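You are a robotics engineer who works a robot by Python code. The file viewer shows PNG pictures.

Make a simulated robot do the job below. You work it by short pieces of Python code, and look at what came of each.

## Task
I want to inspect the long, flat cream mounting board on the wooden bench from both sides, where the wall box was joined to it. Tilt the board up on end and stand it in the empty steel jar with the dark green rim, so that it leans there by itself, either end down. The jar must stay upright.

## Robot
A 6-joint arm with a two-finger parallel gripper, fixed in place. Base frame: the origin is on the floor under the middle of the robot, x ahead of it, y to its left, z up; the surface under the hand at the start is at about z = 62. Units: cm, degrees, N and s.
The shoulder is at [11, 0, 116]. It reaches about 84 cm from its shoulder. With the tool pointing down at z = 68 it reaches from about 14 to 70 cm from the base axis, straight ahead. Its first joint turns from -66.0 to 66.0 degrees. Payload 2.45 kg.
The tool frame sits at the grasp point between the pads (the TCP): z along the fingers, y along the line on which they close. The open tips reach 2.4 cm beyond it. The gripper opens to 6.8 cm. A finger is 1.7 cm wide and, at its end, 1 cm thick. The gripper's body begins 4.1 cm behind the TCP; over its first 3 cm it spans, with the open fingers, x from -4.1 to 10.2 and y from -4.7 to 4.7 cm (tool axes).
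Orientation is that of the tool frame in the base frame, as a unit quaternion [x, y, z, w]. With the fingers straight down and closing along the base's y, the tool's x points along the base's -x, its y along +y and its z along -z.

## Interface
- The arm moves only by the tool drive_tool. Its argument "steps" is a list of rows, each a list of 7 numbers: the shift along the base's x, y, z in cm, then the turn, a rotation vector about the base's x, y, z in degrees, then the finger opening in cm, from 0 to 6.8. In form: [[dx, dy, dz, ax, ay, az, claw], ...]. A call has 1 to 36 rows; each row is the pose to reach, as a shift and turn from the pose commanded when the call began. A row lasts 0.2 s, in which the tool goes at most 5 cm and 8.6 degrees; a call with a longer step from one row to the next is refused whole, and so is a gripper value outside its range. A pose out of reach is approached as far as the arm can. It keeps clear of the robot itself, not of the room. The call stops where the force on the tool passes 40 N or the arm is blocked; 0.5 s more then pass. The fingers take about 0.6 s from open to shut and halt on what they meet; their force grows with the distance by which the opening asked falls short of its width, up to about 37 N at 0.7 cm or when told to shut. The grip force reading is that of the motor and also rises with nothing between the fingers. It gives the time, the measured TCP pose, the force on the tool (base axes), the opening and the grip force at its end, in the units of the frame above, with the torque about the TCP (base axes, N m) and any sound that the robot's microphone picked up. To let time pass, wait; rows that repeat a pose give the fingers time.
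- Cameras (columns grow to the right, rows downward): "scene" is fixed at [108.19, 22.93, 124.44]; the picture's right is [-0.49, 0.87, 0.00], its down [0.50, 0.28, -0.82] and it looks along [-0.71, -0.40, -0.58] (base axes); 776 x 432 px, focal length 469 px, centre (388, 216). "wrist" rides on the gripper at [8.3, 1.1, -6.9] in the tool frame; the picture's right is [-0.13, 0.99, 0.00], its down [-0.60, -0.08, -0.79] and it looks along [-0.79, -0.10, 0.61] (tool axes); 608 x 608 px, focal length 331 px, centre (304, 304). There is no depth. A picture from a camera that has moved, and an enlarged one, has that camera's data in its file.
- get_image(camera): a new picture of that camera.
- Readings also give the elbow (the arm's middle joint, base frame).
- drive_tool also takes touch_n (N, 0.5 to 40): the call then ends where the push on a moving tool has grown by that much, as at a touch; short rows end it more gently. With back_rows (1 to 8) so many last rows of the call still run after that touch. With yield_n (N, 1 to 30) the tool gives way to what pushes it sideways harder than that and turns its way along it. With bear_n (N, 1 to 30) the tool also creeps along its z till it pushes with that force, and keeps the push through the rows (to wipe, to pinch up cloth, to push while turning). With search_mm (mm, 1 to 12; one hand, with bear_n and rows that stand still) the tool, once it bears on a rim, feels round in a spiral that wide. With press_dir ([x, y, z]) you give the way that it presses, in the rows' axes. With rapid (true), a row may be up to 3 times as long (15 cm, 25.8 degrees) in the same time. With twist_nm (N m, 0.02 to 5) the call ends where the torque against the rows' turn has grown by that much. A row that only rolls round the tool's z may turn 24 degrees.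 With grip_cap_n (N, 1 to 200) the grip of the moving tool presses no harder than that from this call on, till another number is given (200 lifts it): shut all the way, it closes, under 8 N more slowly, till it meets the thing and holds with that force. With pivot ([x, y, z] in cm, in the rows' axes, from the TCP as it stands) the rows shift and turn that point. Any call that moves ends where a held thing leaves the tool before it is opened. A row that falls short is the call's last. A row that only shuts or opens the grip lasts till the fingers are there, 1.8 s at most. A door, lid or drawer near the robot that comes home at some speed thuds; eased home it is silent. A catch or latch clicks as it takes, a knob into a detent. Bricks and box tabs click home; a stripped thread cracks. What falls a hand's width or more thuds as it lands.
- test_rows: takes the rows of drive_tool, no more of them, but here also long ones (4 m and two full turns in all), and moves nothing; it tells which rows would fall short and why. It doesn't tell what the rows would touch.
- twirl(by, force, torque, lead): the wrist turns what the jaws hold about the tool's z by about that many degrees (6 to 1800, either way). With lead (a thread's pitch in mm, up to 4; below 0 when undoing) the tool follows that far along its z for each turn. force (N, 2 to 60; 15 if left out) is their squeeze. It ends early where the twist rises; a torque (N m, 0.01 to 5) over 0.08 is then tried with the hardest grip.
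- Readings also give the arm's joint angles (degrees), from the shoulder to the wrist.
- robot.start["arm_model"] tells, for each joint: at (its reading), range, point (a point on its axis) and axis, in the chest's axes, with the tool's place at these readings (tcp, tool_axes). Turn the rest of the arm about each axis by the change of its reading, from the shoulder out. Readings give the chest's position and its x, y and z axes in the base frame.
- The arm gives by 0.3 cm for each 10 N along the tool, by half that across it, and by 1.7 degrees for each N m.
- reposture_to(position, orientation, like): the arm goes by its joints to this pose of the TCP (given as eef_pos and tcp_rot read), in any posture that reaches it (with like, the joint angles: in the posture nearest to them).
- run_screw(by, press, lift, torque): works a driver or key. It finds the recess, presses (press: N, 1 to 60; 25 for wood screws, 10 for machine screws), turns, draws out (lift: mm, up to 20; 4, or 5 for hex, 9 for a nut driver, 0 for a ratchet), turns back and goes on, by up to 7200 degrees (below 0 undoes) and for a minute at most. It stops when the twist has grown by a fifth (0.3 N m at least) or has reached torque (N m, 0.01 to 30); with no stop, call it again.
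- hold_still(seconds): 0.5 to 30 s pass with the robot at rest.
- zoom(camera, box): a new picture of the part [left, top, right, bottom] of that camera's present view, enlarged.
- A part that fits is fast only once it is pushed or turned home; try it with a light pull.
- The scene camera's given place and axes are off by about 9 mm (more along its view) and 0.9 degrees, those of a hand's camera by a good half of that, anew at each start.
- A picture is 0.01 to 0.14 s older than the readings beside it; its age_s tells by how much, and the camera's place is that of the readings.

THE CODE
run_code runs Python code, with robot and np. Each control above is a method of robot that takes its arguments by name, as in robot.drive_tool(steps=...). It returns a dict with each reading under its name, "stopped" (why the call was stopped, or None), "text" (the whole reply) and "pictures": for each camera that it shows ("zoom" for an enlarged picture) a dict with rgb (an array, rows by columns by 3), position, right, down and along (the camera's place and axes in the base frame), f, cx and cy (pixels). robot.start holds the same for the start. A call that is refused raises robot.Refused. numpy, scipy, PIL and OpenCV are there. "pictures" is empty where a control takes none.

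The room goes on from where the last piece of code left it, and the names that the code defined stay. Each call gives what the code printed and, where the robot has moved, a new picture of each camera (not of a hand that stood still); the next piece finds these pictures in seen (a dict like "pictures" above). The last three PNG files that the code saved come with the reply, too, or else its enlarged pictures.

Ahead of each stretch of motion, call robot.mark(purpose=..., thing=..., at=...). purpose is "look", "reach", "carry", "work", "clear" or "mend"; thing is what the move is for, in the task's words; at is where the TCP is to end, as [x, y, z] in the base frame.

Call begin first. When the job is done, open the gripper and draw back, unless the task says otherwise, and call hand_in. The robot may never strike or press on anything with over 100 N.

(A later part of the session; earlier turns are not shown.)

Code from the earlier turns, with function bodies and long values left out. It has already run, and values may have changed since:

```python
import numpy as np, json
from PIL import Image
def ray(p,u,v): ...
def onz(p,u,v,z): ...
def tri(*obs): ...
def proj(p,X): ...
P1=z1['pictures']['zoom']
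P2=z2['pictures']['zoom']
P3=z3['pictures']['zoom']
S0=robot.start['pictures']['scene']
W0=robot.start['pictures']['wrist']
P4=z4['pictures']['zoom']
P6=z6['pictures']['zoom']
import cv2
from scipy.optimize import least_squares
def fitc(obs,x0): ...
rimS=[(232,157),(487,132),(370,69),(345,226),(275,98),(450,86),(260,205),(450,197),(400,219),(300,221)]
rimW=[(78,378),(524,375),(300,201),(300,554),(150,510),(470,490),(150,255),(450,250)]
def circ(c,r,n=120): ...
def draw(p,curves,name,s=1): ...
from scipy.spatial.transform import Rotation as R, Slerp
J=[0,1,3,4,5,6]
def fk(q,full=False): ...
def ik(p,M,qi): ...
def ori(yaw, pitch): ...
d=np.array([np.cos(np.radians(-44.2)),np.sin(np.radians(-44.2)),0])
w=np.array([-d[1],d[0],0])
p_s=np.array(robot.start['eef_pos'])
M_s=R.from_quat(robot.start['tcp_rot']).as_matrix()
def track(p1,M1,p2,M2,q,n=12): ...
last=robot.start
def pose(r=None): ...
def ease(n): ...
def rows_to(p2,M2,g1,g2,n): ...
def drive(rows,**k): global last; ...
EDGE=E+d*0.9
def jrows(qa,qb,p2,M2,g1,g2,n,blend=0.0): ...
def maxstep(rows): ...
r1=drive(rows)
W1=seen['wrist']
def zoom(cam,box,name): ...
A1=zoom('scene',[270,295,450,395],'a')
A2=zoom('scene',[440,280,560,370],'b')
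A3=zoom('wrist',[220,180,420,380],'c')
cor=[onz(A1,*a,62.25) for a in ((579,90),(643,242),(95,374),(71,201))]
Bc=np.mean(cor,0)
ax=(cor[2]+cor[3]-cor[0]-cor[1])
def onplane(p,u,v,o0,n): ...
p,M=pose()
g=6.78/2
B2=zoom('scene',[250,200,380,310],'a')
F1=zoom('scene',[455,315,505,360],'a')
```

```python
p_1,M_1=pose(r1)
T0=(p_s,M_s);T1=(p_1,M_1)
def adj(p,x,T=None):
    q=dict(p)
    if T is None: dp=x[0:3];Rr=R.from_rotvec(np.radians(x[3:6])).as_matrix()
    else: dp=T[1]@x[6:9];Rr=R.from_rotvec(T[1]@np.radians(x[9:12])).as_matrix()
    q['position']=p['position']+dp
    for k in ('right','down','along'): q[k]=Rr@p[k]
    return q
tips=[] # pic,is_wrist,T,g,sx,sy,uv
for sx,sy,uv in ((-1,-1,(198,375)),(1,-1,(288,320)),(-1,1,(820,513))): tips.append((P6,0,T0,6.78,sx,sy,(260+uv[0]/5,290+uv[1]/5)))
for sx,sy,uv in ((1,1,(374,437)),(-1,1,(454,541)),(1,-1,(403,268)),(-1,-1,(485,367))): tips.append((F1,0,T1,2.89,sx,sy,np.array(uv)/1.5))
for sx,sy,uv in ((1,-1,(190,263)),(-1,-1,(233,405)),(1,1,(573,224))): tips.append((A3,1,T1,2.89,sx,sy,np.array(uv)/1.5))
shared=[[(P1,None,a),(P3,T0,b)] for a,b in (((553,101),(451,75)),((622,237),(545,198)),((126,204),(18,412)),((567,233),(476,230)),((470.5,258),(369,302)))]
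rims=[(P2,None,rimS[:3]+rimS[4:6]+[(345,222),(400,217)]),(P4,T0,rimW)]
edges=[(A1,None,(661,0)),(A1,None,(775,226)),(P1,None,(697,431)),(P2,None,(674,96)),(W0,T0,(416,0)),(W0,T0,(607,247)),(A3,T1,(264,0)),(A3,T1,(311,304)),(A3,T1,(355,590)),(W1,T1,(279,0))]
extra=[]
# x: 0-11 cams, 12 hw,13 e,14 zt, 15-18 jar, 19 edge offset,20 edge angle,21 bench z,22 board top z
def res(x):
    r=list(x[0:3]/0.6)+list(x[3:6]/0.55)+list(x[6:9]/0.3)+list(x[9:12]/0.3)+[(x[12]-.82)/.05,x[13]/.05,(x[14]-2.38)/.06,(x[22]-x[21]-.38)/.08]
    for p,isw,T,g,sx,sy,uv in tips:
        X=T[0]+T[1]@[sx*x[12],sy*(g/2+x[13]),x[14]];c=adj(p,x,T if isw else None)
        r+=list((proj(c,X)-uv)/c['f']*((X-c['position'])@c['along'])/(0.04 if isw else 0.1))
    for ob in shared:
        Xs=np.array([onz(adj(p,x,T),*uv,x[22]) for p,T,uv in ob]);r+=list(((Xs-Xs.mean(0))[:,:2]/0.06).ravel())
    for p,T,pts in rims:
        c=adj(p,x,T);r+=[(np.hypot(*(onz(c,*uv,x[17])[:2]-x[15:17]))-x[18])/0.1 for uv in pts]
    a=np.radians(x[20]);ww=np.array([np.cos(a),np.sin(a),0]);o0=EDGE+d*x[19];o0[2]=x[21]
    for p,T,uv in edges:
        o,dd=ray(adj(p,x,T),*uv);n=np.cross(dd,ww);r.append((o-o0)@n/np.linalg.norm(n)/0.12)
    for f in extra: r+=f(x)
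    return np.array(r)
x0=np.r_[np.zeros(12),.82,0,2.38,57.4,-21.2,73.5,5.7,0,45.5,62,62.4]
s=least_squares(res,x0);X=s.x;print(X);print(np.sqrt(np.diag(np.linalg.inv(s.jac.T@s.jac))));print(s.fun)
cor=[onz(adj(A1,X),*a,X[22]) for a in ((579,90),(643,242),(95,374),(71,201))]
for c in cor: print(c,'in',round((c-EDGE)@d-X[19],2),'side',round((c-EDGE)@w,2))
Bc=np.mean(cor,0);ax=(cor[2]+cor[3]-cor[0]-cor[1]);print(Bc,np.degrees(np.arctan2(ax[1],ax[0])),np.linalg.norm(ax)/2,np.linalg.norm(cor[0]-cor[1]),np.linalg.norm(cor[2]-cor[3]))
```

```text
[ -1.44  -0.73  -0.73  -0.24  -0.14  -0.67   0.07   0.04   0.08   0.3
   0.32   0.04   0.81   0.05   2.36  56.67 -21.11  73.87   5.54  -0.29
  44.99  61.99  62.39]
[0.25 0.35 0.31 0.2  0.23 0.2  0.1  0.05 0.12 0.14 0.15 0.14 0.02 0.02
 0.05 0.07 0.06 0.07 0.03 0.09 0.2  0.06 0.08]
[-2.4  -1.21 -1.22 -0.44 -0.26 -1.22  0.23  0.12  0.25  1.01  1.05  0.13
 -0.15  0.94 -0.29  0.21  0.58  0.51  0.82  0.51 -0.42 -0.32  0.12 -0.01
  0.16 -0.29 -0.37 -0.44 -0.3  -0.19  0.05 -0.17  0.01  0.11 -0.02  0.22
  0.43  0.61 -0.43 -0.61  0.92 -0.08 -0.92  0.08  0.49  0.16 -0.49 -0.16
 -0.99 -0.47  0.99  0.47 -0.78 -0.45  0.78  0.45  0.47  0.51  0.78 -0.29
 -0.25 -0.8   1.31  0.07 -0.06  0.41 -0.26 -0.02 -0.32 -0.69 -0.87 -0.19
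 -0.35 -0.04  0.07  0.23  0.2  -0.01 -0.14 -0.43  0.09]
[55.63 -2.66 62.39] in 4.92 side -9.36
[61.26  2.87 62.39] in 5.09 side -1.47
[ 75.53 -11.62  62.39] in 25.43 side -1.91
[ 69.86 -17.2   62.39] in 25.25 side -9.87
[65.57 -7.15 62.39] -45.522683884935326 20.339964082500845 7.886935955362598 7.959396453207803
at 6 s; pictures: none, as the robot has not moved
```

```python
EDGE2=EDGE+d*X[19];EDGE2[2]=62.0
dn=np.array([1,-1,0])/2**.5;wn=np.array([1,1,0])/2**.5
db=ax/np.linalg.norm(ax);N=(cor[0]+cor[1])/2
press=N+db*6.0
Mp=ori(-45.5,45);tipL=np.array([0,2.89/2+0.95,2.3])
def bez(P,s):
    P=np.array(P,float)
    while len(P)>1: P=P[:-1]*(1-s)+P[1:]*s
    return P[0]
def brows(ctrl,M2,g1,g2,n,off=np.zeros(3),rs=lambda s:s):
    p1,M1=pose();rv=R.from_matrix(M2@M1.T).as_rotvec();out=[]
    for s in ease(n):
        M=R.from_rotvec(rv*rs(s)).as_matrix()@M1
        p=bez([p1+M1@off]+list(ctrl),s)-M@off
        out.append([*map(float,p-p1),*map(float,np.degrees(rv*rs(s))),float(g1+(g2-g1)*s)])
    return out
def rowpose(r):
    p1,M1=pose();return p1+r[:3],R.from_rotvec(np.radians(r[3:6])).as_matrix()@M1
Z=np.array([0,0,1.])
p,M=pose();t0=p+M@tipL
rows=brows([t0+Z*8,press+Z*5-db*4,press+Z*0.9],Mp,3.0,3.0,14,tipL)
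print(maxstep(rows),robot.test_rows(steps=rows)['text'])
JC=np.array([X[15],X[16],X[17]])
for r in rows:
    p,M=rowpose(r);t=p+M@tipL;c=p+M@[10.5,4.7,-4.1];c2=p+M@[10.5,-4.7,-4.1]
    print(p,'tip',round((t-EDGE2)@dn,1),round(t[2],1),'body',round((c-EDGE2)@dn,1),round(c[2],1),'jar',round(np.linalg.norm((c2-JC)[:2])-5.6,1))
```

```text
(np.float64(2.414606371086928), np.float64(4.936706868137589)) every row is in reach
[53.74 10.67 62.46] tip -3.5 60.0 body -8.0 57.8 jar 22.8
[53.84 10.54 63.44] tip -3.4 61.0 body -8.1 58.9 jar 22.5
[54.08 10.16 64.79] tip -3.1 62.2 body -8.0 60.4 jar 22.0
[54.51  9.37 66.23] tip -2.4 63.5 body -7.5 62.1 jar 20.9
[55.17  8.11 67.54] tip -1.2 64.7 body -6.6 63.7 jar 19.3
[56.05  6.41 68.54] tip 0.4 65.6 body -5.3 65.1 jar 17.2
[57.11  4.41 69.12] tip 2.3 66.0 body -3.6 66.1 jar 14.7
[58.27  2.29 69.27] tip 4.4 66.1 body -1.7 66.8 jar 12.1
[59.43  0.29 69.04] tip 6.3 65.8 body 0.1 67.1 jar 9.6
[60.5  -1.42 68.53] tip 8.1 65.2 body 1.8 67.0 jar 7.4
[61.42 -2.72 67.89] tip 9.4 64.6 body 3.1 66.8 jar 5.7
[62.11 -3.59 67.25] tip 10.4 63.9 body 4.1 66.5 jar 4.5
[62.54 -4.07 66.78] tip 10.9 63.5 body 4.6 66.3 jar 3.9
[62.7  -4.22 66.61] tip 11.1 63.3 body 4.8 66.2 jar 3.7
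at 6 s; pictures: scene, wrist
```

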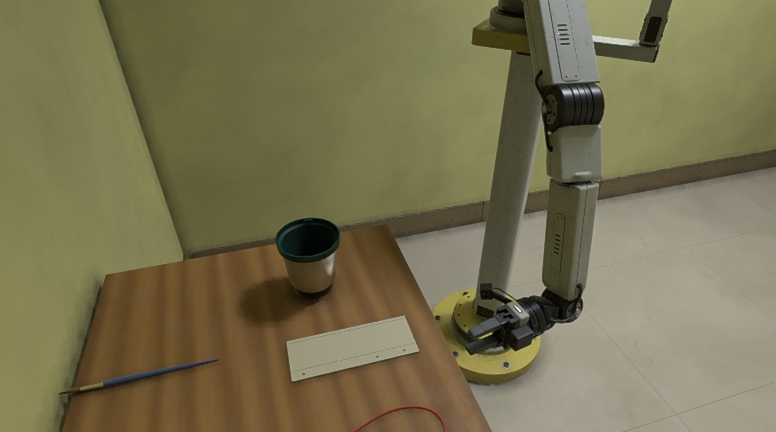

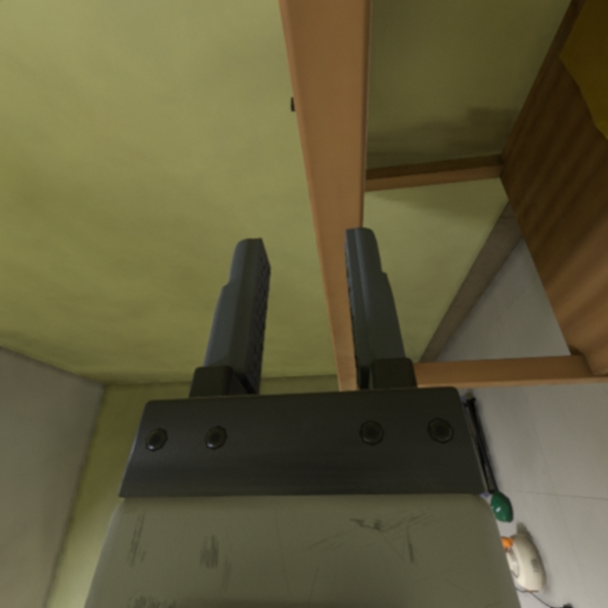

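```python
def mark(purpose,thing,at): robot.mark(purpose=purpose,thing=thing,at=[float(v) for v in at])
mark('reach','cream mounting board',rowpose(rows[-1])[0]-Z*0.9)
r2=drive(rows)
```

```text
time_s: 9.3
eef_pos: [62.7, -4.0, 66.58]
tcp_rot: [-0.35, 0.855, -0.354, 0.145]
wrist_force: [0.0, 0.5, -0.4]
moment: [0.0, 0.0, -0.03]
grip_width: 2.89
grasp_force: 0.0
joint angles: [-6.4, 93.0, 0.0, 71.9, -113.2, 37.2, 70.2]
elbow: [42.05, 3.36, 111.4]
joints allow a turn about the tool's z of: [100.0, -240.0]
chest position: [11.03, 0.04, 116.01]
chest axes: [[1.0, 0.0, 0.0], [0.0, 1.0, 0.0], [0.0, 0.0, 1.0]]
at 9 s; pictures: scene, wrist
```

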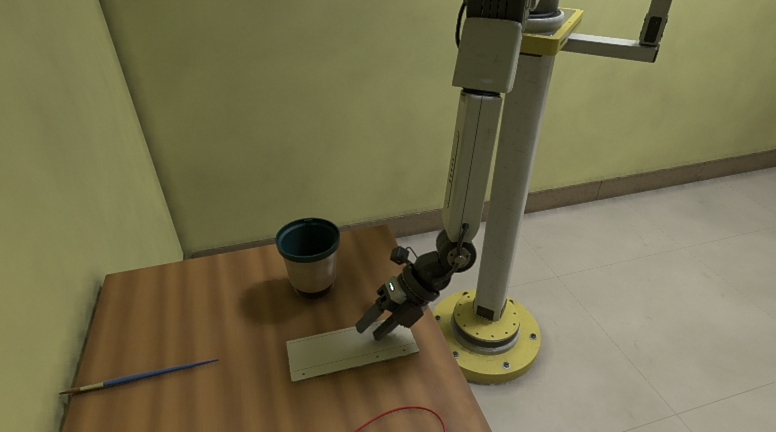

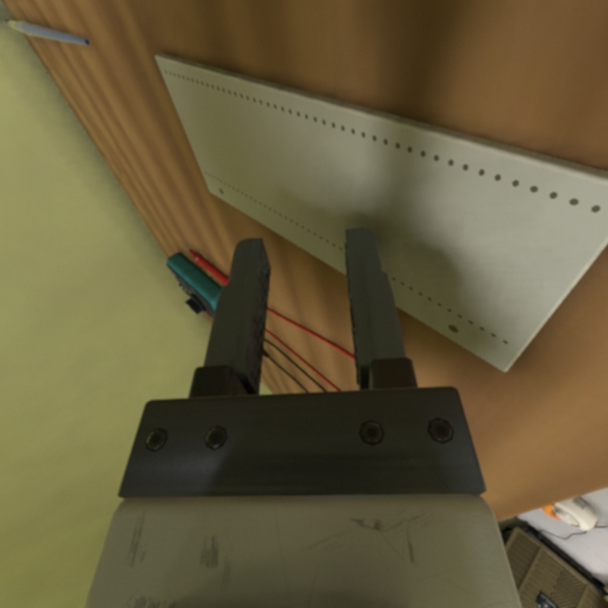

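```python
W2=seen['wrist'];T2=pose(r2)
print([onz(adj(W2,X,T2),*uv,X[22]) for uv in ((506,372),(210,191),(155,56))])
p,M=pose()
mark('reach','cream mounting board',p-Z*1.0)
r3=drive([[0,0,-0.2*i,0,0,0,3.0] for i in range(1,9)],touch_n=3)
```

```text
[array([61.15,  2.7 , 62.39]), array([ 74.76, -11.4 ,  62.39]), array([ 69.48, -16.73,  62.39])]
time_s: 11.1
eef_pos: [62.73, -4.06, 65.88]
tcp_rot: [-0.35, 0.855, -0.354, 0.145]
wrist_force: [-0.4, 0.1, 0.2]
moment: [-0.03, 0.01, -0.02]
grip_width: 2.89
grasp_force: 0.2
joint angles: [-6.4, 94.4, 0.0, 70.3, -113.0, 37.1, 69.9]
elbow: [42.24, 3.56, 110.97]
joints allow a turn about the tool's z of: [100.0, -240.0]
chest position: [11.03, 0.04, 116.01]
chest axes: [[1.0, 0.0, 0.0], [0.0, 1.0, 0.0], [0.0, 0.0, 1.0]]
stopped in row 6: the force on the tool changed by as much as was asked; the commanded pose now lies on the row's line, as far along as the tool got
at 11 s; pictures: scene, wrist
```

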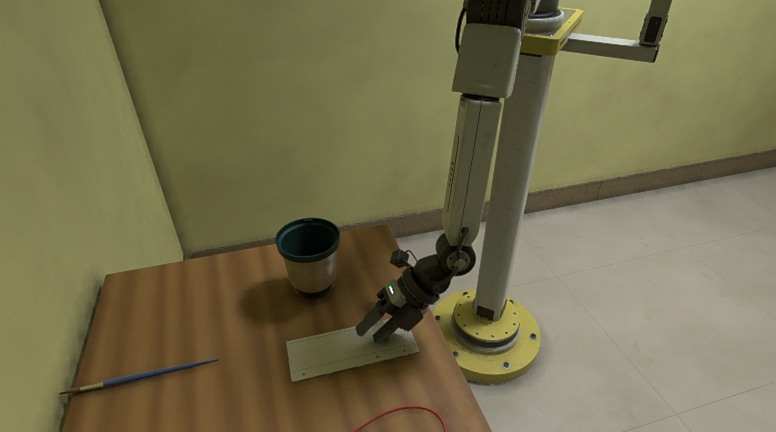

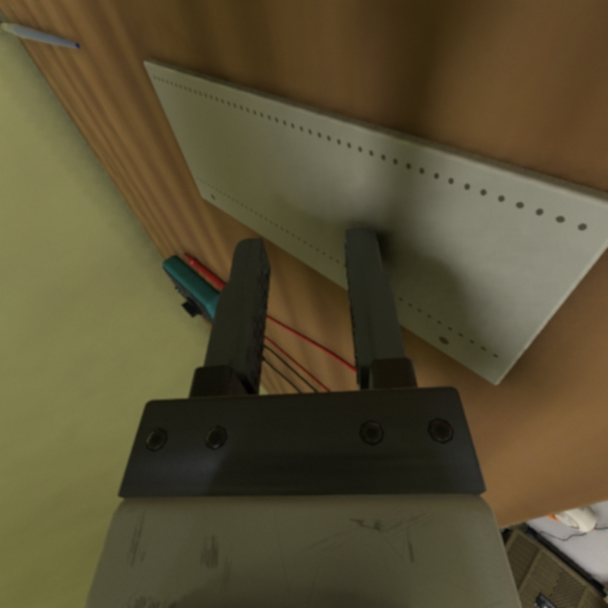

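```python
W3=seen['wrist'];T3=pose(r3)
p,M=pose()
mark('work','cream mounting board (slide it to the bench edge)',p-db*9)
r4=drive([[*map(float,-db*9*s),0,0,0,3.0] for s in ease(16)],bear_n=6,press_dir=[0,0,-1])
```

```text
time_s: 14.7
eef_pos: [56.5, 2.42, 65.83]
tcp_rot: [-0.349, 0.855, -0.355, 0.145]
wrist_force: [1.2, -2.8, 5.8]
moment: [-0.09, 0.0, 0.01]
grip_width: 3.05
grasp_force: 0.0
joint angles: [-17.0, 91.9, 0.0, 81.4, -111.0, 42.5, 81.1]
elbow: [41.39, 9.45, 111.97]
joints allow a turn about the tool's z of: [90.0, -250.0]
chest position: [11.02, 0.04, 116.01]
chest axes: [[1.0, 0.0, 0.0001], [0.0, 1.0, 0.0], [-0.0001, 0.0, 1.0]]
at 15 s; pictures: scene, wrist
```

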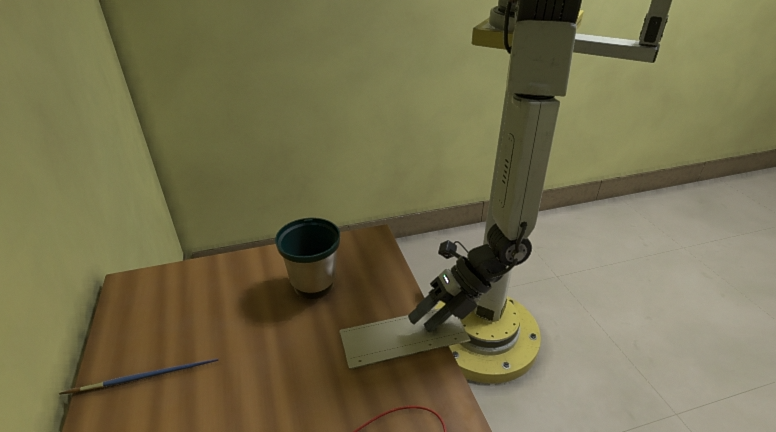

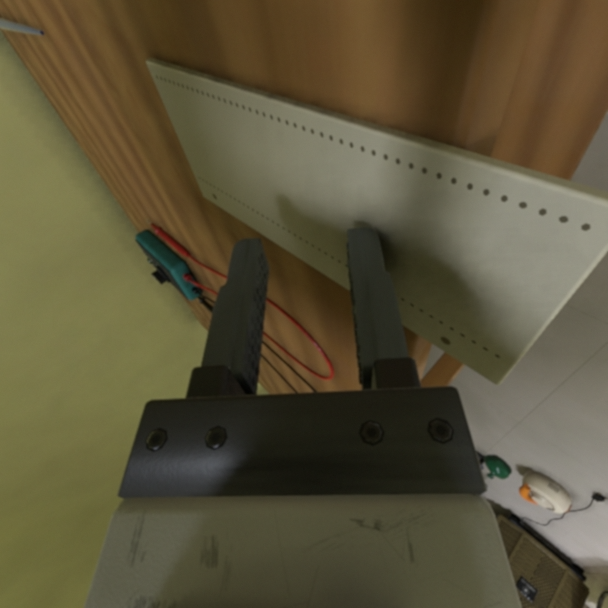

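```python
W4=seen['wrist'];T4=pose(r4)
A4=zoom('scene',[325,290,485,380],'a')
N2=N-db*8.95;print(N2)
Mg=ori(-45.5,0);zc=62.2
pre=N2-db*(2.4+1.2);pre[2]=zc
p,M=pose();t0=p+M@tipL;t3=pre+Mg@tipL
rows=brows([t0+Z*3.5,N2-db*2.5+Z*3.5,t3-db*2.0+Z*2.5,t3],Mg,3.0,3.0,15,tipL)
print(maxstep(rows),robot.test_rows(steps=rows)['text'])
for r in rows:
    p,M=rowpose(r);t=p+M@[0,2.5,2.4];u=p+M@[0,1.5,2.4];v=p+M@[0,-1.5,2.4];c=p+M@[0,4.7,-4.1]
    print(p,*[(round(float((k-N2)@db),1),round(float(k[2]),1)) for k in (t,u,v,c)])
```

```text
[52.18  6.49 62.39]
(np.float64(1.7161076680835774), np.float64(4.48329061097029)) every row is in reach
[56.47  2.45 66.01] (5.9, 62.5) (6.6, 63.3) (8.7, 65.4) (-0.3, 65.5)
[56.33  2.59 66.46] (5.8, 63.0) (6.4, 63.7) (8.5, 65.9) (-0.5, 65.8)
[55.97  2.94 67.05] (5.4, 63.6) (6.1, 64.4) (8.0, 66.6) (-1.0, 66.1)
[55.3   3.59 67.6 ] (4.7, 64.2) (5.3, 65.0) (7.1, 67.4) (-1.8, 66.3)
[54.33  4.54 67.97] (3.5, 64.6) (4.1, 65.4) (5.7, 67.9) (-3.1, 66.3)
[53.16  5.68 68.05] (2.1, 64.7) (2.6, 65.6) (4.1, 68.2) (-4.6, 65.9)
[51.94  6.86 67.78] (0.7, 64.5) (1.1, 65.4) (2.4, 68.1) (-6.1, 65.2)
[50.86  7.91 67.19] (-0.5, 64.0) (-0.2, 64.9) (0.8, 67.8) (-7.4, 64.2)
[50.04  8.71 66.34] (-1.5, 63.3) (-1.2, 64.2) (-0.4, 67.1) (-8.3, 62.9)
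[49.54  9.19 65.35] (-1.9, 62.4) (-1.7, 63.4) (-1.1, 66.3) (-8.7, 61.6)
[49.34  9.39 64.35] (-2.0, 61.5) (-1.9, 62.5) (-1.5, 65.5) (-8.8, 60.3)
[49.35  9.37 63.47] (-1.8, 60.8) (-1.8, 61.8) (-1.5, 64.8) (-8.5, 59.1)
[49.48  9.24 62.79] (-1.6, 60.2) (-1.5, 61.2) (-1.4, 64.2) (-8.1, 58.2)
[49.6   9.11 62.35] (-1.3, 59.8) (-1.3, 60.8) (-1.3, 63.8) (-7.8, 57.7)
[49.65  9.06 62.2 ] (-1.2, 59.7) (-1.2, 60.7) (-1.2, 63.7) (-7.7, 57.5)
at 15 s; pictures: scene, wrist, a.png
```

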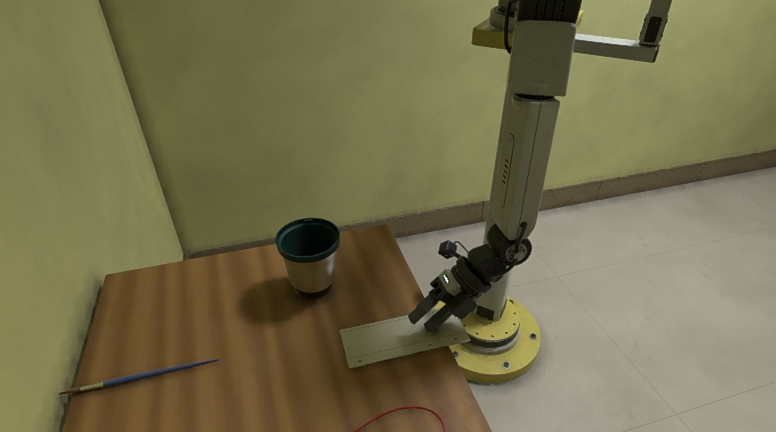

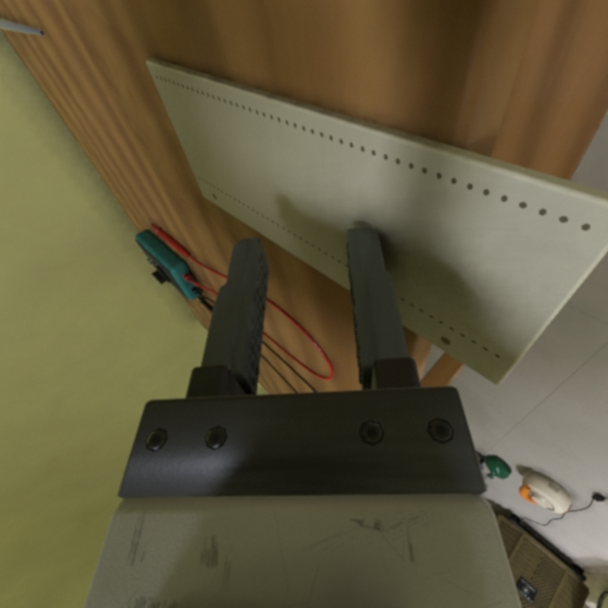

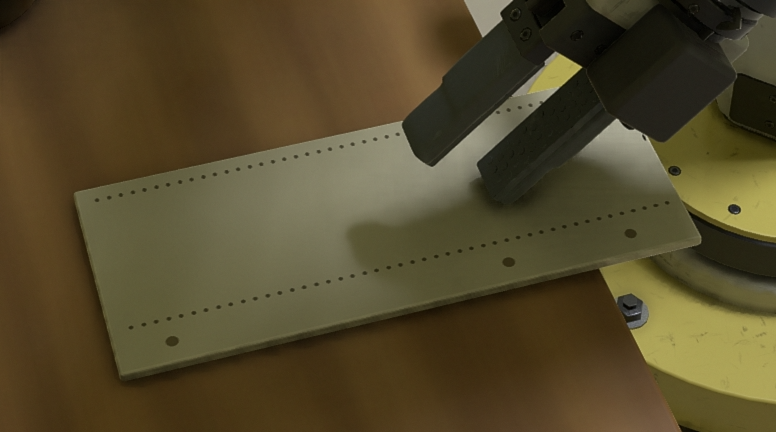

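```python
c4=[onz(adj(A4,X),*a,X[22]) for a in ((701,238),(121,374),(74,193))]
print(c4,[c4[i]-cor[i+1] for i in range(3)])
assert abs((c4[0]-N2)@db)<0.4
mark('reach','cream mounting board (overhanging end)',pre+db*4.3)
r5=drive(rows)
```

```text
[array([55.17,  9.29, 62.39]), array([69.33, -5.3 , 62.39]), array([ 63.7 , -10.81,  62.39])] [array([-6.09,  6.42,  0.  ]), array([-6.21,  6.32,  0.  ]), array([-6.16,  6.39, -0.  ])]
time_s: 18.2
eef_pos: [49.55, 8.96, 61.96]
tcp_rot: [-0.269, 0.656, -0.653, 0.266]
wrist_force: [0.3, 0.4, 0.0]
moment: [0.02, 0.02, -0.03]
grip_width: 3.11
grasp_force: 0.0
joint angles: [-39.5, 125.8, 0.0, 42.3, -94.7, 88.7, 78.0]
elbow: [29.48, 15.29, 95.05]
joints allow a turn about the tool's z of: [90.0, -250.0]
chest position: [11.03, 0.04, 116.01]
chest axes: [[1.0, 0.0, 0.0], [0.0, 1.0, 0.0], [0.0, 0.0, 1.0]]
at 18 s; pictures: scene, wrist
```

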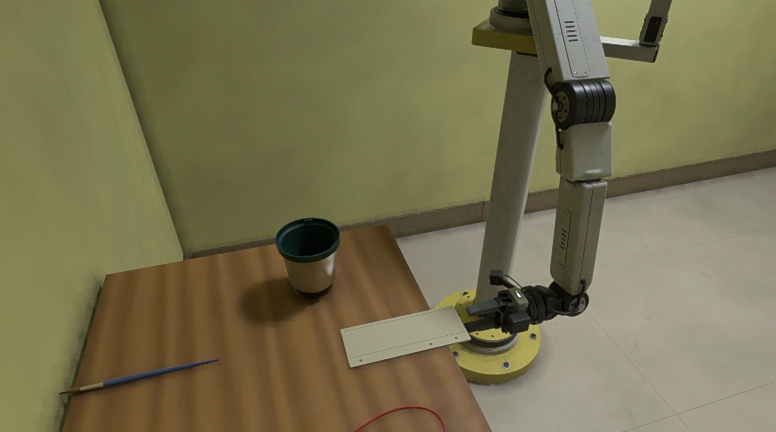

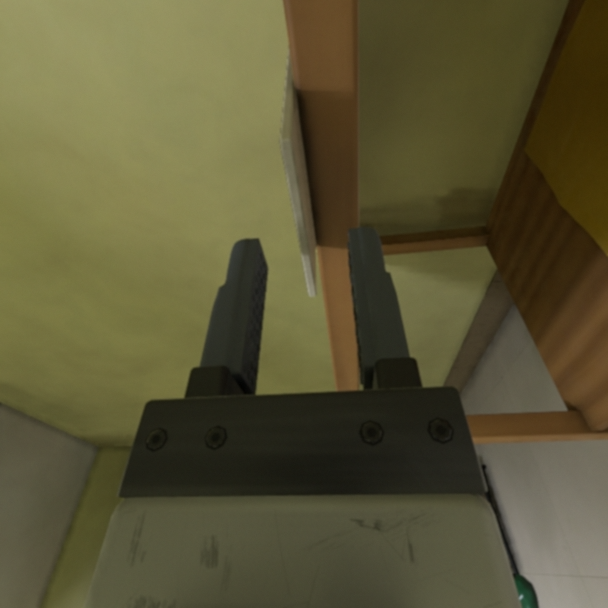

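```python
W5=seen['wrist'];T5=pose(r5)
A5=zoom('scene',[330,285,500,380],'a')
V5=zoom('wrist',[205,110,405,310],'b');draw(V5,[],'b.png',2)
print(T5[1])
```

```text
[[-0.71 -0.01  0.7 ]
 [-0.7   0.   -0.71]
 [ 0.   -1.   -0.01]]
at 18 s; pictures: a.png, b.png
```

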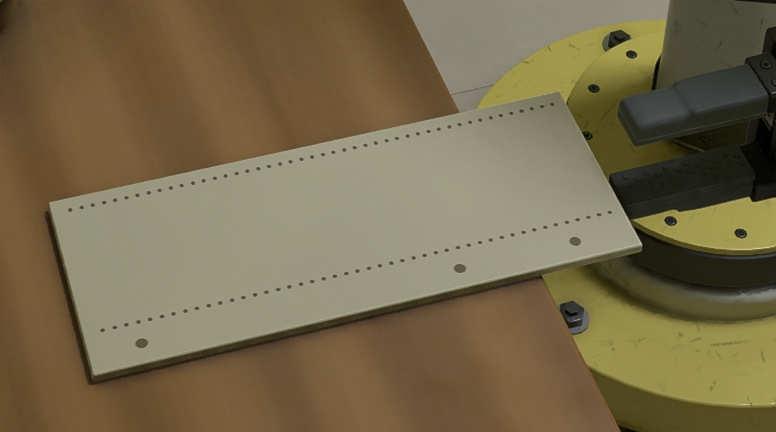

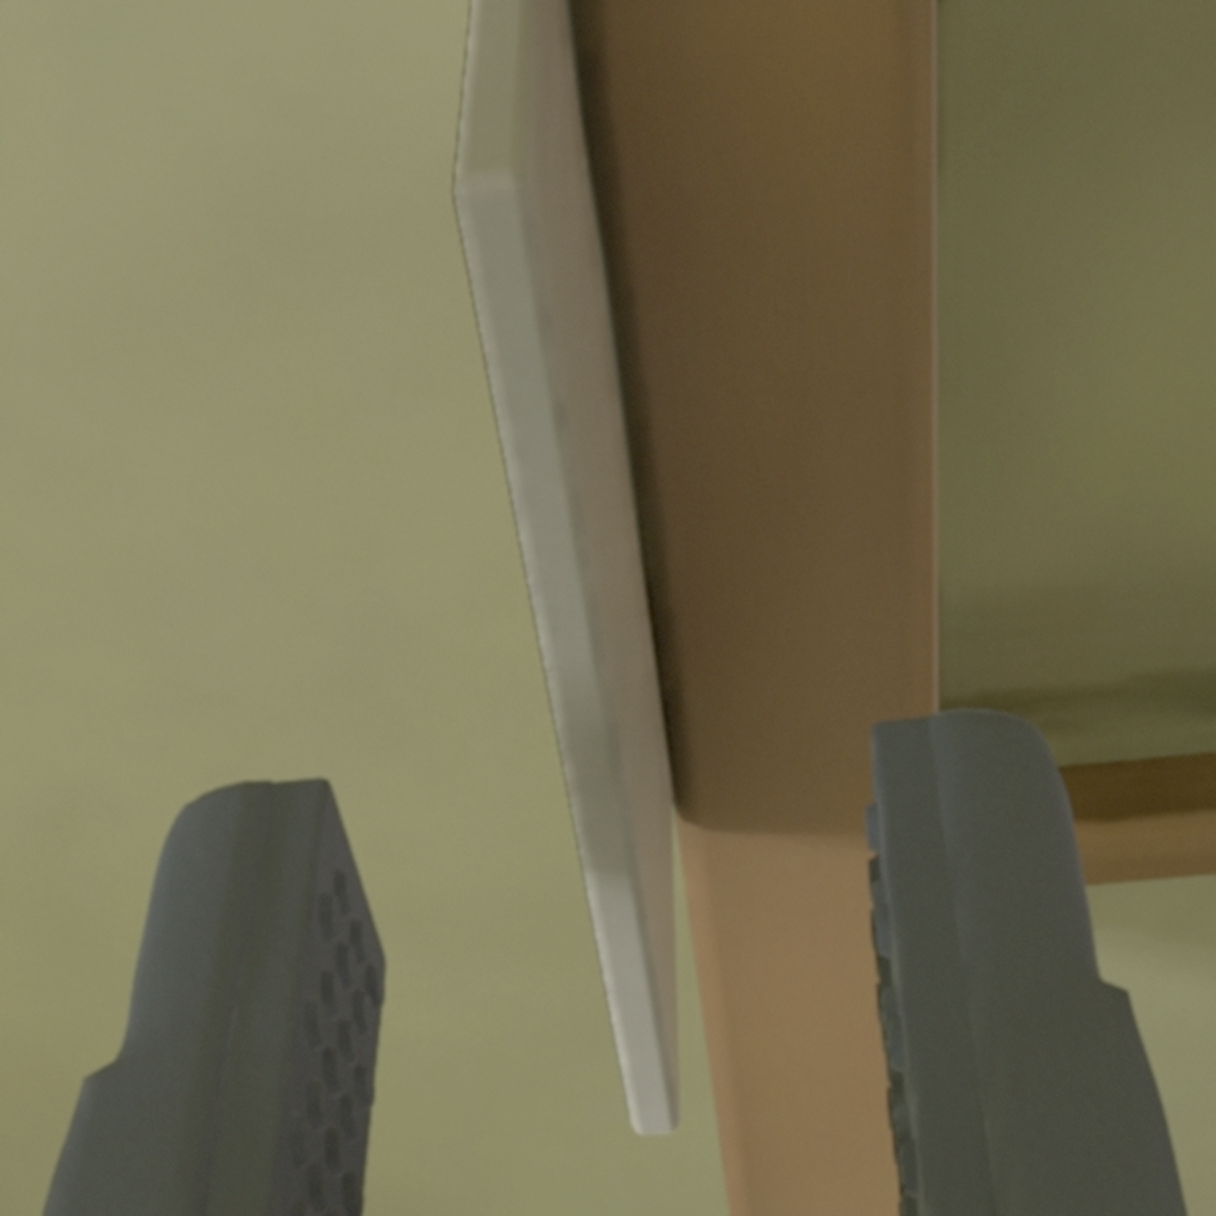

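```python
shared+= [[(A5,None,(559,92)),(V5,T5,(453/2,190/2))],[(A5,None,(642.5,246)),(V5,T5,(631/2,1136/2))]]
print([tri(*[(adj(p,X,T),*uv) for p,T,uv in ob]) for ob in shared[-2:]])
sh2=shared[-2:]+[[(A1,None,(643,242)),(W2,T2,(506,372)),(W3,T3,(496,384))],[(A1,None,(71,201)),(W2,T2,(155,56)),(W3,T3,(143,61))],[(A1,None,(578,239)),(W2,T2,(454,328.5)),(W3,T3,(444,340.5))],[(A1,None,(145,341.5)),(W2,T2,(221,191)),(W3,T3,(213,197.5))]]
shared=shared[:-2]
def ex1(x):
    r=[]
    for ob in sh2:
        cs=[(adj(p,x,T),*uv) for p,T,uv in ob];P,_=tri(*cs)
        for c,u,v in cs: r+=list((proj(c,P)-[u,v])/c['f']*((P-c['position'])@c['along'])/0.08)
        r.append((P[2]-x[22])/0.08)
    return r
extra=[ex1]
for sx,sy,uv in ((1,-1,(328,778)),(-1,-1,(386,965)),(1,1,(872,724))): tips.append((V5,1,T5,3.11,sx,sy,np.array(uv)/2))
s=least_squares(res,X);X=s.x;print(X);print(np.abs(s.fun).max(),np.sqrt((s.fun**2).mean()))
c5=[onz(adj(A5,X),*a,X[22]) for a in ((559,92),(642.5,246),(93,376),(49,203))]
N3=(c5[0]+c5[1])/2;ax=(c5[2]+c5[3])/2-N3
print(N3,np.degrees(np.arctan2(ax[1],ax[0])),np.linalg.norm(ax),np.linalg.norm(c5[0]-c5[1]),np.linalg.norm(c5[2]-c5[3]))
print([onplane(adj(V5,X,T5),u/2,v/2,N3,db) for u,v in ((453,190),(522,184),(631,1134),(677,1131))])
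print('overhang',(EDGE+d*X[19]-N3)@dn)
```

```text
[(array([49.41,  3.87, 62.43]), [np.float64(0.06), np.float64(0.06)]), (array([55.02,  9.34, 62.39]), [np.float64(0.02), np.float64(0.02)])]
[ -1.38  -0.59  -0.82  -0.26  -0.04  -0.59   0.16   0.11  -0.09   0.45
   0.4    0.03   0.82   0.06   2.34  56.67 -21.11  73.84   5.56  -0.37
  45.03  61.94  62.33]
2.2965169140731994 0.6068009701635666
[52.08  6.61 62.33] -45.56196880944671 20.3803347270943 7.975558206864887 7.966005502037618
[array([49.34,  3.92, 62.36]), array([49.35,  3.93, 62.01]), array([54.87,  9.34, 62.35]), array([54.87,  9.35, 61.97])]
overhang 3.942466092288284
at 18 s; pictures: none, as the robot has not moved
```

```python
G=N3+db*0.7;G[2]=62.22
mark('reach','cream mounting board (overhanging end)',G)
r6=drive(rows_to(G,ori(-45.5,0),3.0,1.8,6))
print(G,pose()[1])
```

```text
time_s: 19.7
eef_pos: [52.63, 6.09, 62.23]
tcp_rot: [-0.268, 0.655, -0.654, 0.267]
wrist_force: [0.1, 0.0, 0.2]
moment: [-0.02, 0.01, -0.03]
grip_width: 1.81
grasp_force: 0.1
joint angles: [-32.7, 126.2, 0.0, 40.2, -101.4, 87.3, 76.7]
elbow: [31.08, 12.86, 94.99]
joints allow a turn about the tool's z of: [90.0, -250.0]
chest position: [11.03, 0.04, 116.01]
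chest axes: [[1.0, 0.0, 0.0], [0.0, 1.0, 0.0], [0.0, 0.0, 1.0]]
[52.57  6.11 62.22] [[-0.71 -0.    0.7 ]
 [-0.7   0.   -0.71]
 [ 0.   -1.   -0.  ]]
at 20 s; pictures: scene, wrist
```

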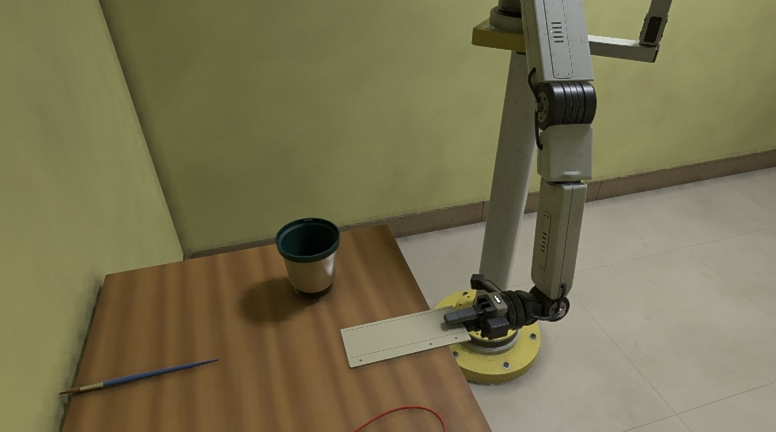

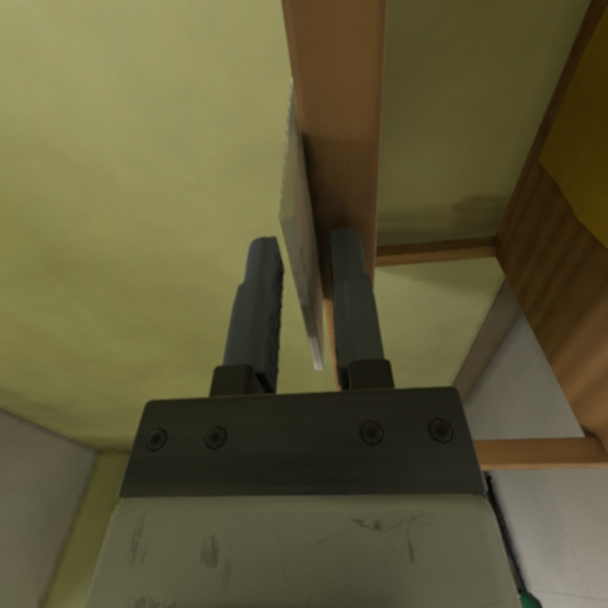

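```python
r7=drive([[0,0,0,0,0,0,0]])
A7=zoom('scene',[330,285,500,380],'a')
T7=pose(r7)
```

```text
time_s: 20.3
eef_pos: [52.62, 6.08, 62.2]
tcp_rot: [-0.268, 0.655, -0.654, 0.267]
wrist_force: [-0.3, -0.5, -0.5]
mean force: [0.22, -0.44, -0.32]
moment: [0.04, 0.04, -0.01]
grip_width: 0.35
grasp_force: 37.3
joint angles: [-32.7, 126.2, 0.0, 40.3, -101.4, 87.2, 76.7]
elbow: [31.08, 12.86, 94.99]
joints allow a turn about the tool's z of: [90.0, -250.0]
chest position: [11.03, 0.04, 116.01]
chest axes: [[1.0, 0.0, 0.0], [0.0, 1.0, 0.0], [0.0, 0.0, 1.0]]
at 20 s; pictures: scene, wrist, a.png
```

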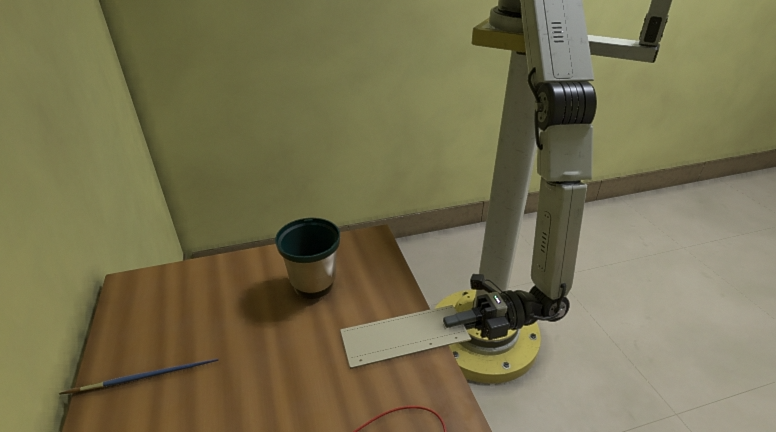

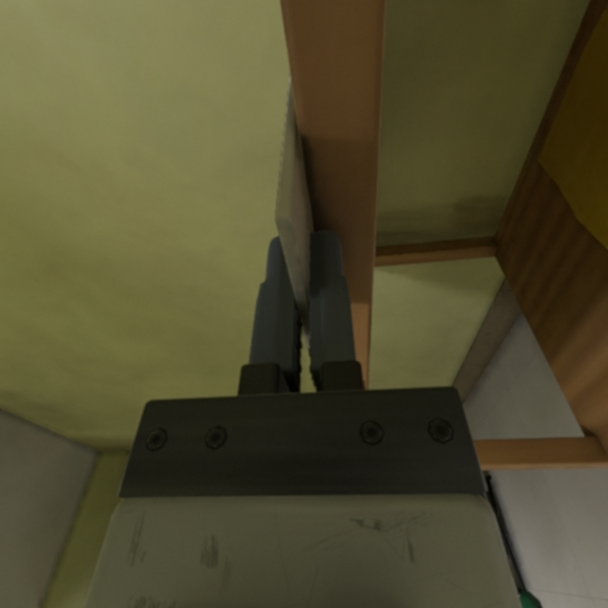

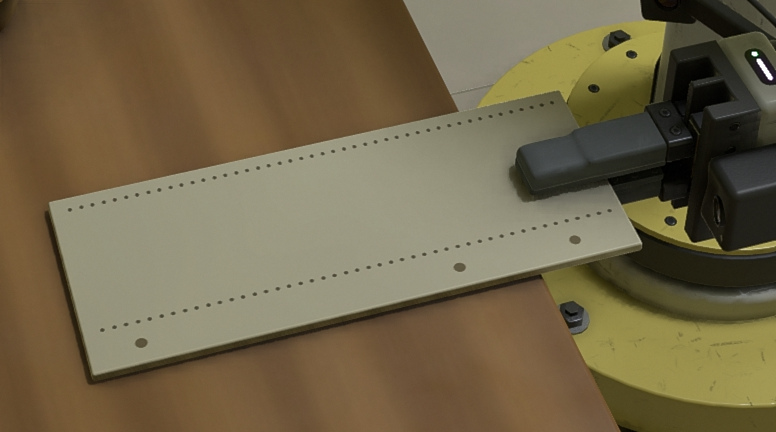

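```python
p,M=pose()
Bt=np.array([M.T@(c-Z*0.17-p) for c in c5]);print(Bt)
tipB=np.array([(Bt[2,0]+Bt[3,0])/2,0,(Bt[2,2]+Bt[3,2])/2]);print(tipB)
JC=np.array([X[15],X[16],X[17]])
YF=-110
def carry_rows(n):
    p1,M1=pose();t0=p1+M1@tipB;c=R.from_matrix(M1@ori(-45.5,0).T).as_rotvec();out=[]
    for s in ease(n):
        u=s*s*(2-s)*0.6+0.4*s
        Mx=R.from_rotvec(c*(1-s)).as_matrix()@ori(-45.5+(YF+45.5)*u,90*u)
        t=bez([t0,t0+Z*17,JC+Z*8,JC+Z*2],s);pp=t-Mx@tipB
        out.append([*map(float,pp-p1),*map(float,np.degrees(R.from_matrix(Mx@M1.T).as_rotvec())),0.0])
    return out
rows=carry_rows(28);print(maxstep(rows),robot.test_rows(steps=rows)['text'])
q=np.array(last['joint angles'])[J]
gx,gz=np.meshgrid(np.linspace(-4,4,9),np.linspace(-.7,19.7,21));Bp=np.c_[gx.ravel(),0*gx.ravel(),gz.ravel()]
for r in rows:
    p,M=rowpose(r);q,e=ik(p,M,q);P=p+Bp@M.T
    dj=np.hypot(np.maximum(np.linalg.norm(P[:,:2]-JC[:2],axis=1)-5.6,0),np.maximum(P[:,2]-JC[2],0)).min()
    print(p,q,'low',round(P[:,2].min(),1),'jar',round(dj,1))
```

```text
[[ 4.    0.04 -0.76]
 [-3.97  0.04 -0.75]
 [-3.96  0.   19.64]
 [ 4.    0.01 19.61]]
[ 0.02  0.   19.62]
(np.float64(2.922181665416825), np.float64(6.946645264503556)) every row is in reach
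[52.64  6.1  62.44] [ -32.62  125.46   41.46 -101.39   87.12   77.13] low 62.4 jar 6.8
[52.71  6.16 63.12] [ -32.67  123.09   44.97 -101.02   87.02   78.23] low 62.9 jar 6.8
[52.82  6.25 64.22] [ -32.74  119.59   49.97 -100.39   86.71   79.67] low 63.7 jar 6.8
[52.96  6.34 65.68] [-32.79 115.26  55.83 -99.52  86.07  81.16] low 64.9 jar 6.7
[53.13  6.41 67.48] [-32.79 110.32  62.11 -98.39  84.99  82.44] low 66.2 jar 6.5
[53.34  6.43 69.56] [-32.66 104.88  68.5  -97.03  83.39  83.34] low 67.6 jar 6.3
[53.59  6.37 71.88] [-32.33  99.04  74.76 -95.43  81.22  83.71] low 69.1 jar 5.8
[53.89  6.19 74.39] [-31.72  92.87  80.68 -93.6   78.48  83.39] low 70.6 jar 5.3
[54.26  5.83 77.02] [-30.72  86.47  86.08 -91.47  75.21  82.25] low 72.1 jar 4.6
[54.7   5.27 79.72] [-29.26  79.95  90.79 -88.96  71.51  80.18] low 73.5 jar 3.8
[55.22  4.46 82.41] [-27.25  73.47  94.67 -85.92  67.51  77.09] low 74.8 jar 3.0
[55.8   3.35 85.03] [-24.66  67.23  97.62 -82.2   63.38  72.94] low 75.9 jar 2.8
[56.41  1.93 87.51] [-21.49  61.43  99.61 -77.65  59.31  67.74] low 76.8 jar 3.1
[57.02  0.21 89.79] [-17.79  56.28 100.67 -72.19  55.52  61.58] low 77.6 jar 3.7
[57.57 -1.79 91.79] [-13.63  51.94 100.89 -65.82  52.18  54.63] low 78.1 jar 4.3
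[58.03 -4.01 93.48] [ -9.16  48.49 100.45 -58.7   49.42  47.14] low 78.5 jar 4.7
[58.34 -6.36 94.82] [ -4.53  45.93  99.52 -51.09  47.31  39.45] low 78.7 jar 4.8
[58.5  -8.75 95.82] [  0.1   44.21  98.31 -43.31  45.82  31.9 ] low 78.7 jar 4.8
[ 58.51 -11.07  96.48] [  4.58  43.22  96.97 -35.72  44.85  24.8 ] low 78.5 jar 4.7
[ 58.38 -13.24  96.84] [  8.77  42.81  95.66 -28.58  44.28  18.37] low 78.3 jar 4.4
[ 58.15 -15.18  96.94] [ 12.55  42.83  94.46 -22.1   43.98  12.74] low 77.9 jar 4.1
[ 57.86 -16.85  96.84] [ 15.86  43.16  93.43 -16.38  43.82   7.95] low 77.5 jar 3.7
[ 57.56 -18.23  96.6 ] [ 18.65  43.66  92.6  -11.48  43.72   3.98] low 77.1 jar 3.3
[ 57.28 -19.31  96.3 ] [20.91 44.23 91.97 -7.43 43.64  0.78] low 76.7 jar 2.8
[ 57.03 -20.12  95.99] [22.65 44.77 91.5  -4.24 43.57 -1.68] low 76.3 jar 2.5
[ 56.85 -20.68  95.72] [23.88 45.22 91.19 -1.91 43.5  -3.44] low 76.0 jar 2.2
[ 56.73 -21.01  95.53] [24.62 45.52 91.01 -0.49 43.45 -4.51] low 75.8 jar 2.0
[ 56.69 -21.12  95.46] [24.87 45.62 90.95  0.   43.43 -4.87] low 75.8 jar 1.9
at 20 s; pictures: scene, wrist
```

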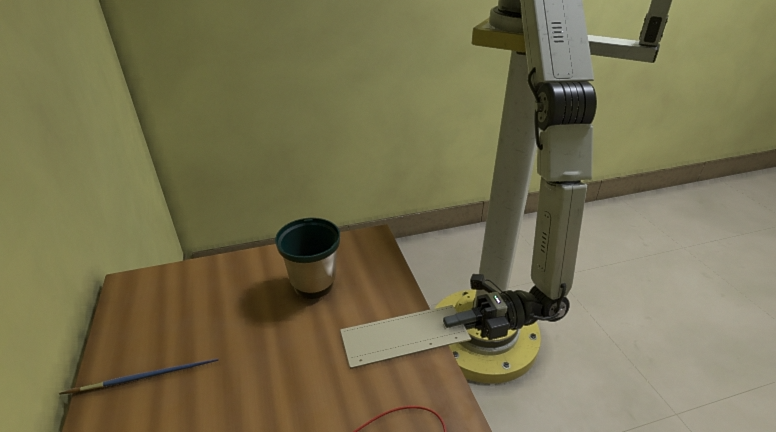

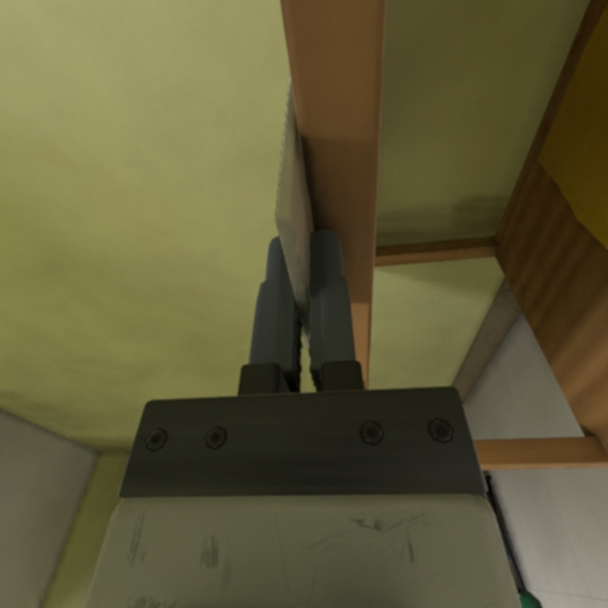

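```python
mark('carry','cream mounting board (to the steel jar)',rowpose(rows[-1])[0])
r8=drive(rows);T8=pose(r8)
A8=zoom('scene',[240,190,380,305],'a')
V8=zoom('wrist',[190,0,400,210],'b');draw(V8,[],'b.png',1.5);draw(A8,[],'a.png',1.5)
print(T8[0]+T8[1]@tipB)
```

```text
time_s: 26.2
eef_pos: [56.67, -21.07, 95.63]
tcp_rot: [0.174, 0.985, -0.002, 0.001]
wrist_force: [0.8, 0.3, -0.7]
moment: [-0.03, 0.01, 0.01]
grip_width: 0.35
grasp_force: 36.7
joint angles: [24.7, 45.3, 0.0, 91.2, -0.3, 43.3, -4.4]
elbow: [33.36, -10.29, 136.23]
joints allow a turn about the tool's z of: [170.0, -160.0]
chest position: [11.03, 0.04, 116.01]
chest axes: [[1.0, 0.0, 0.0], [0.0, 1.0, 0.0], [0.0, 0.0, 1.0]]
[ 56.67 -21.15  76.01]
at 26 s; pictures: scene, wrist, b.png, a.png
```

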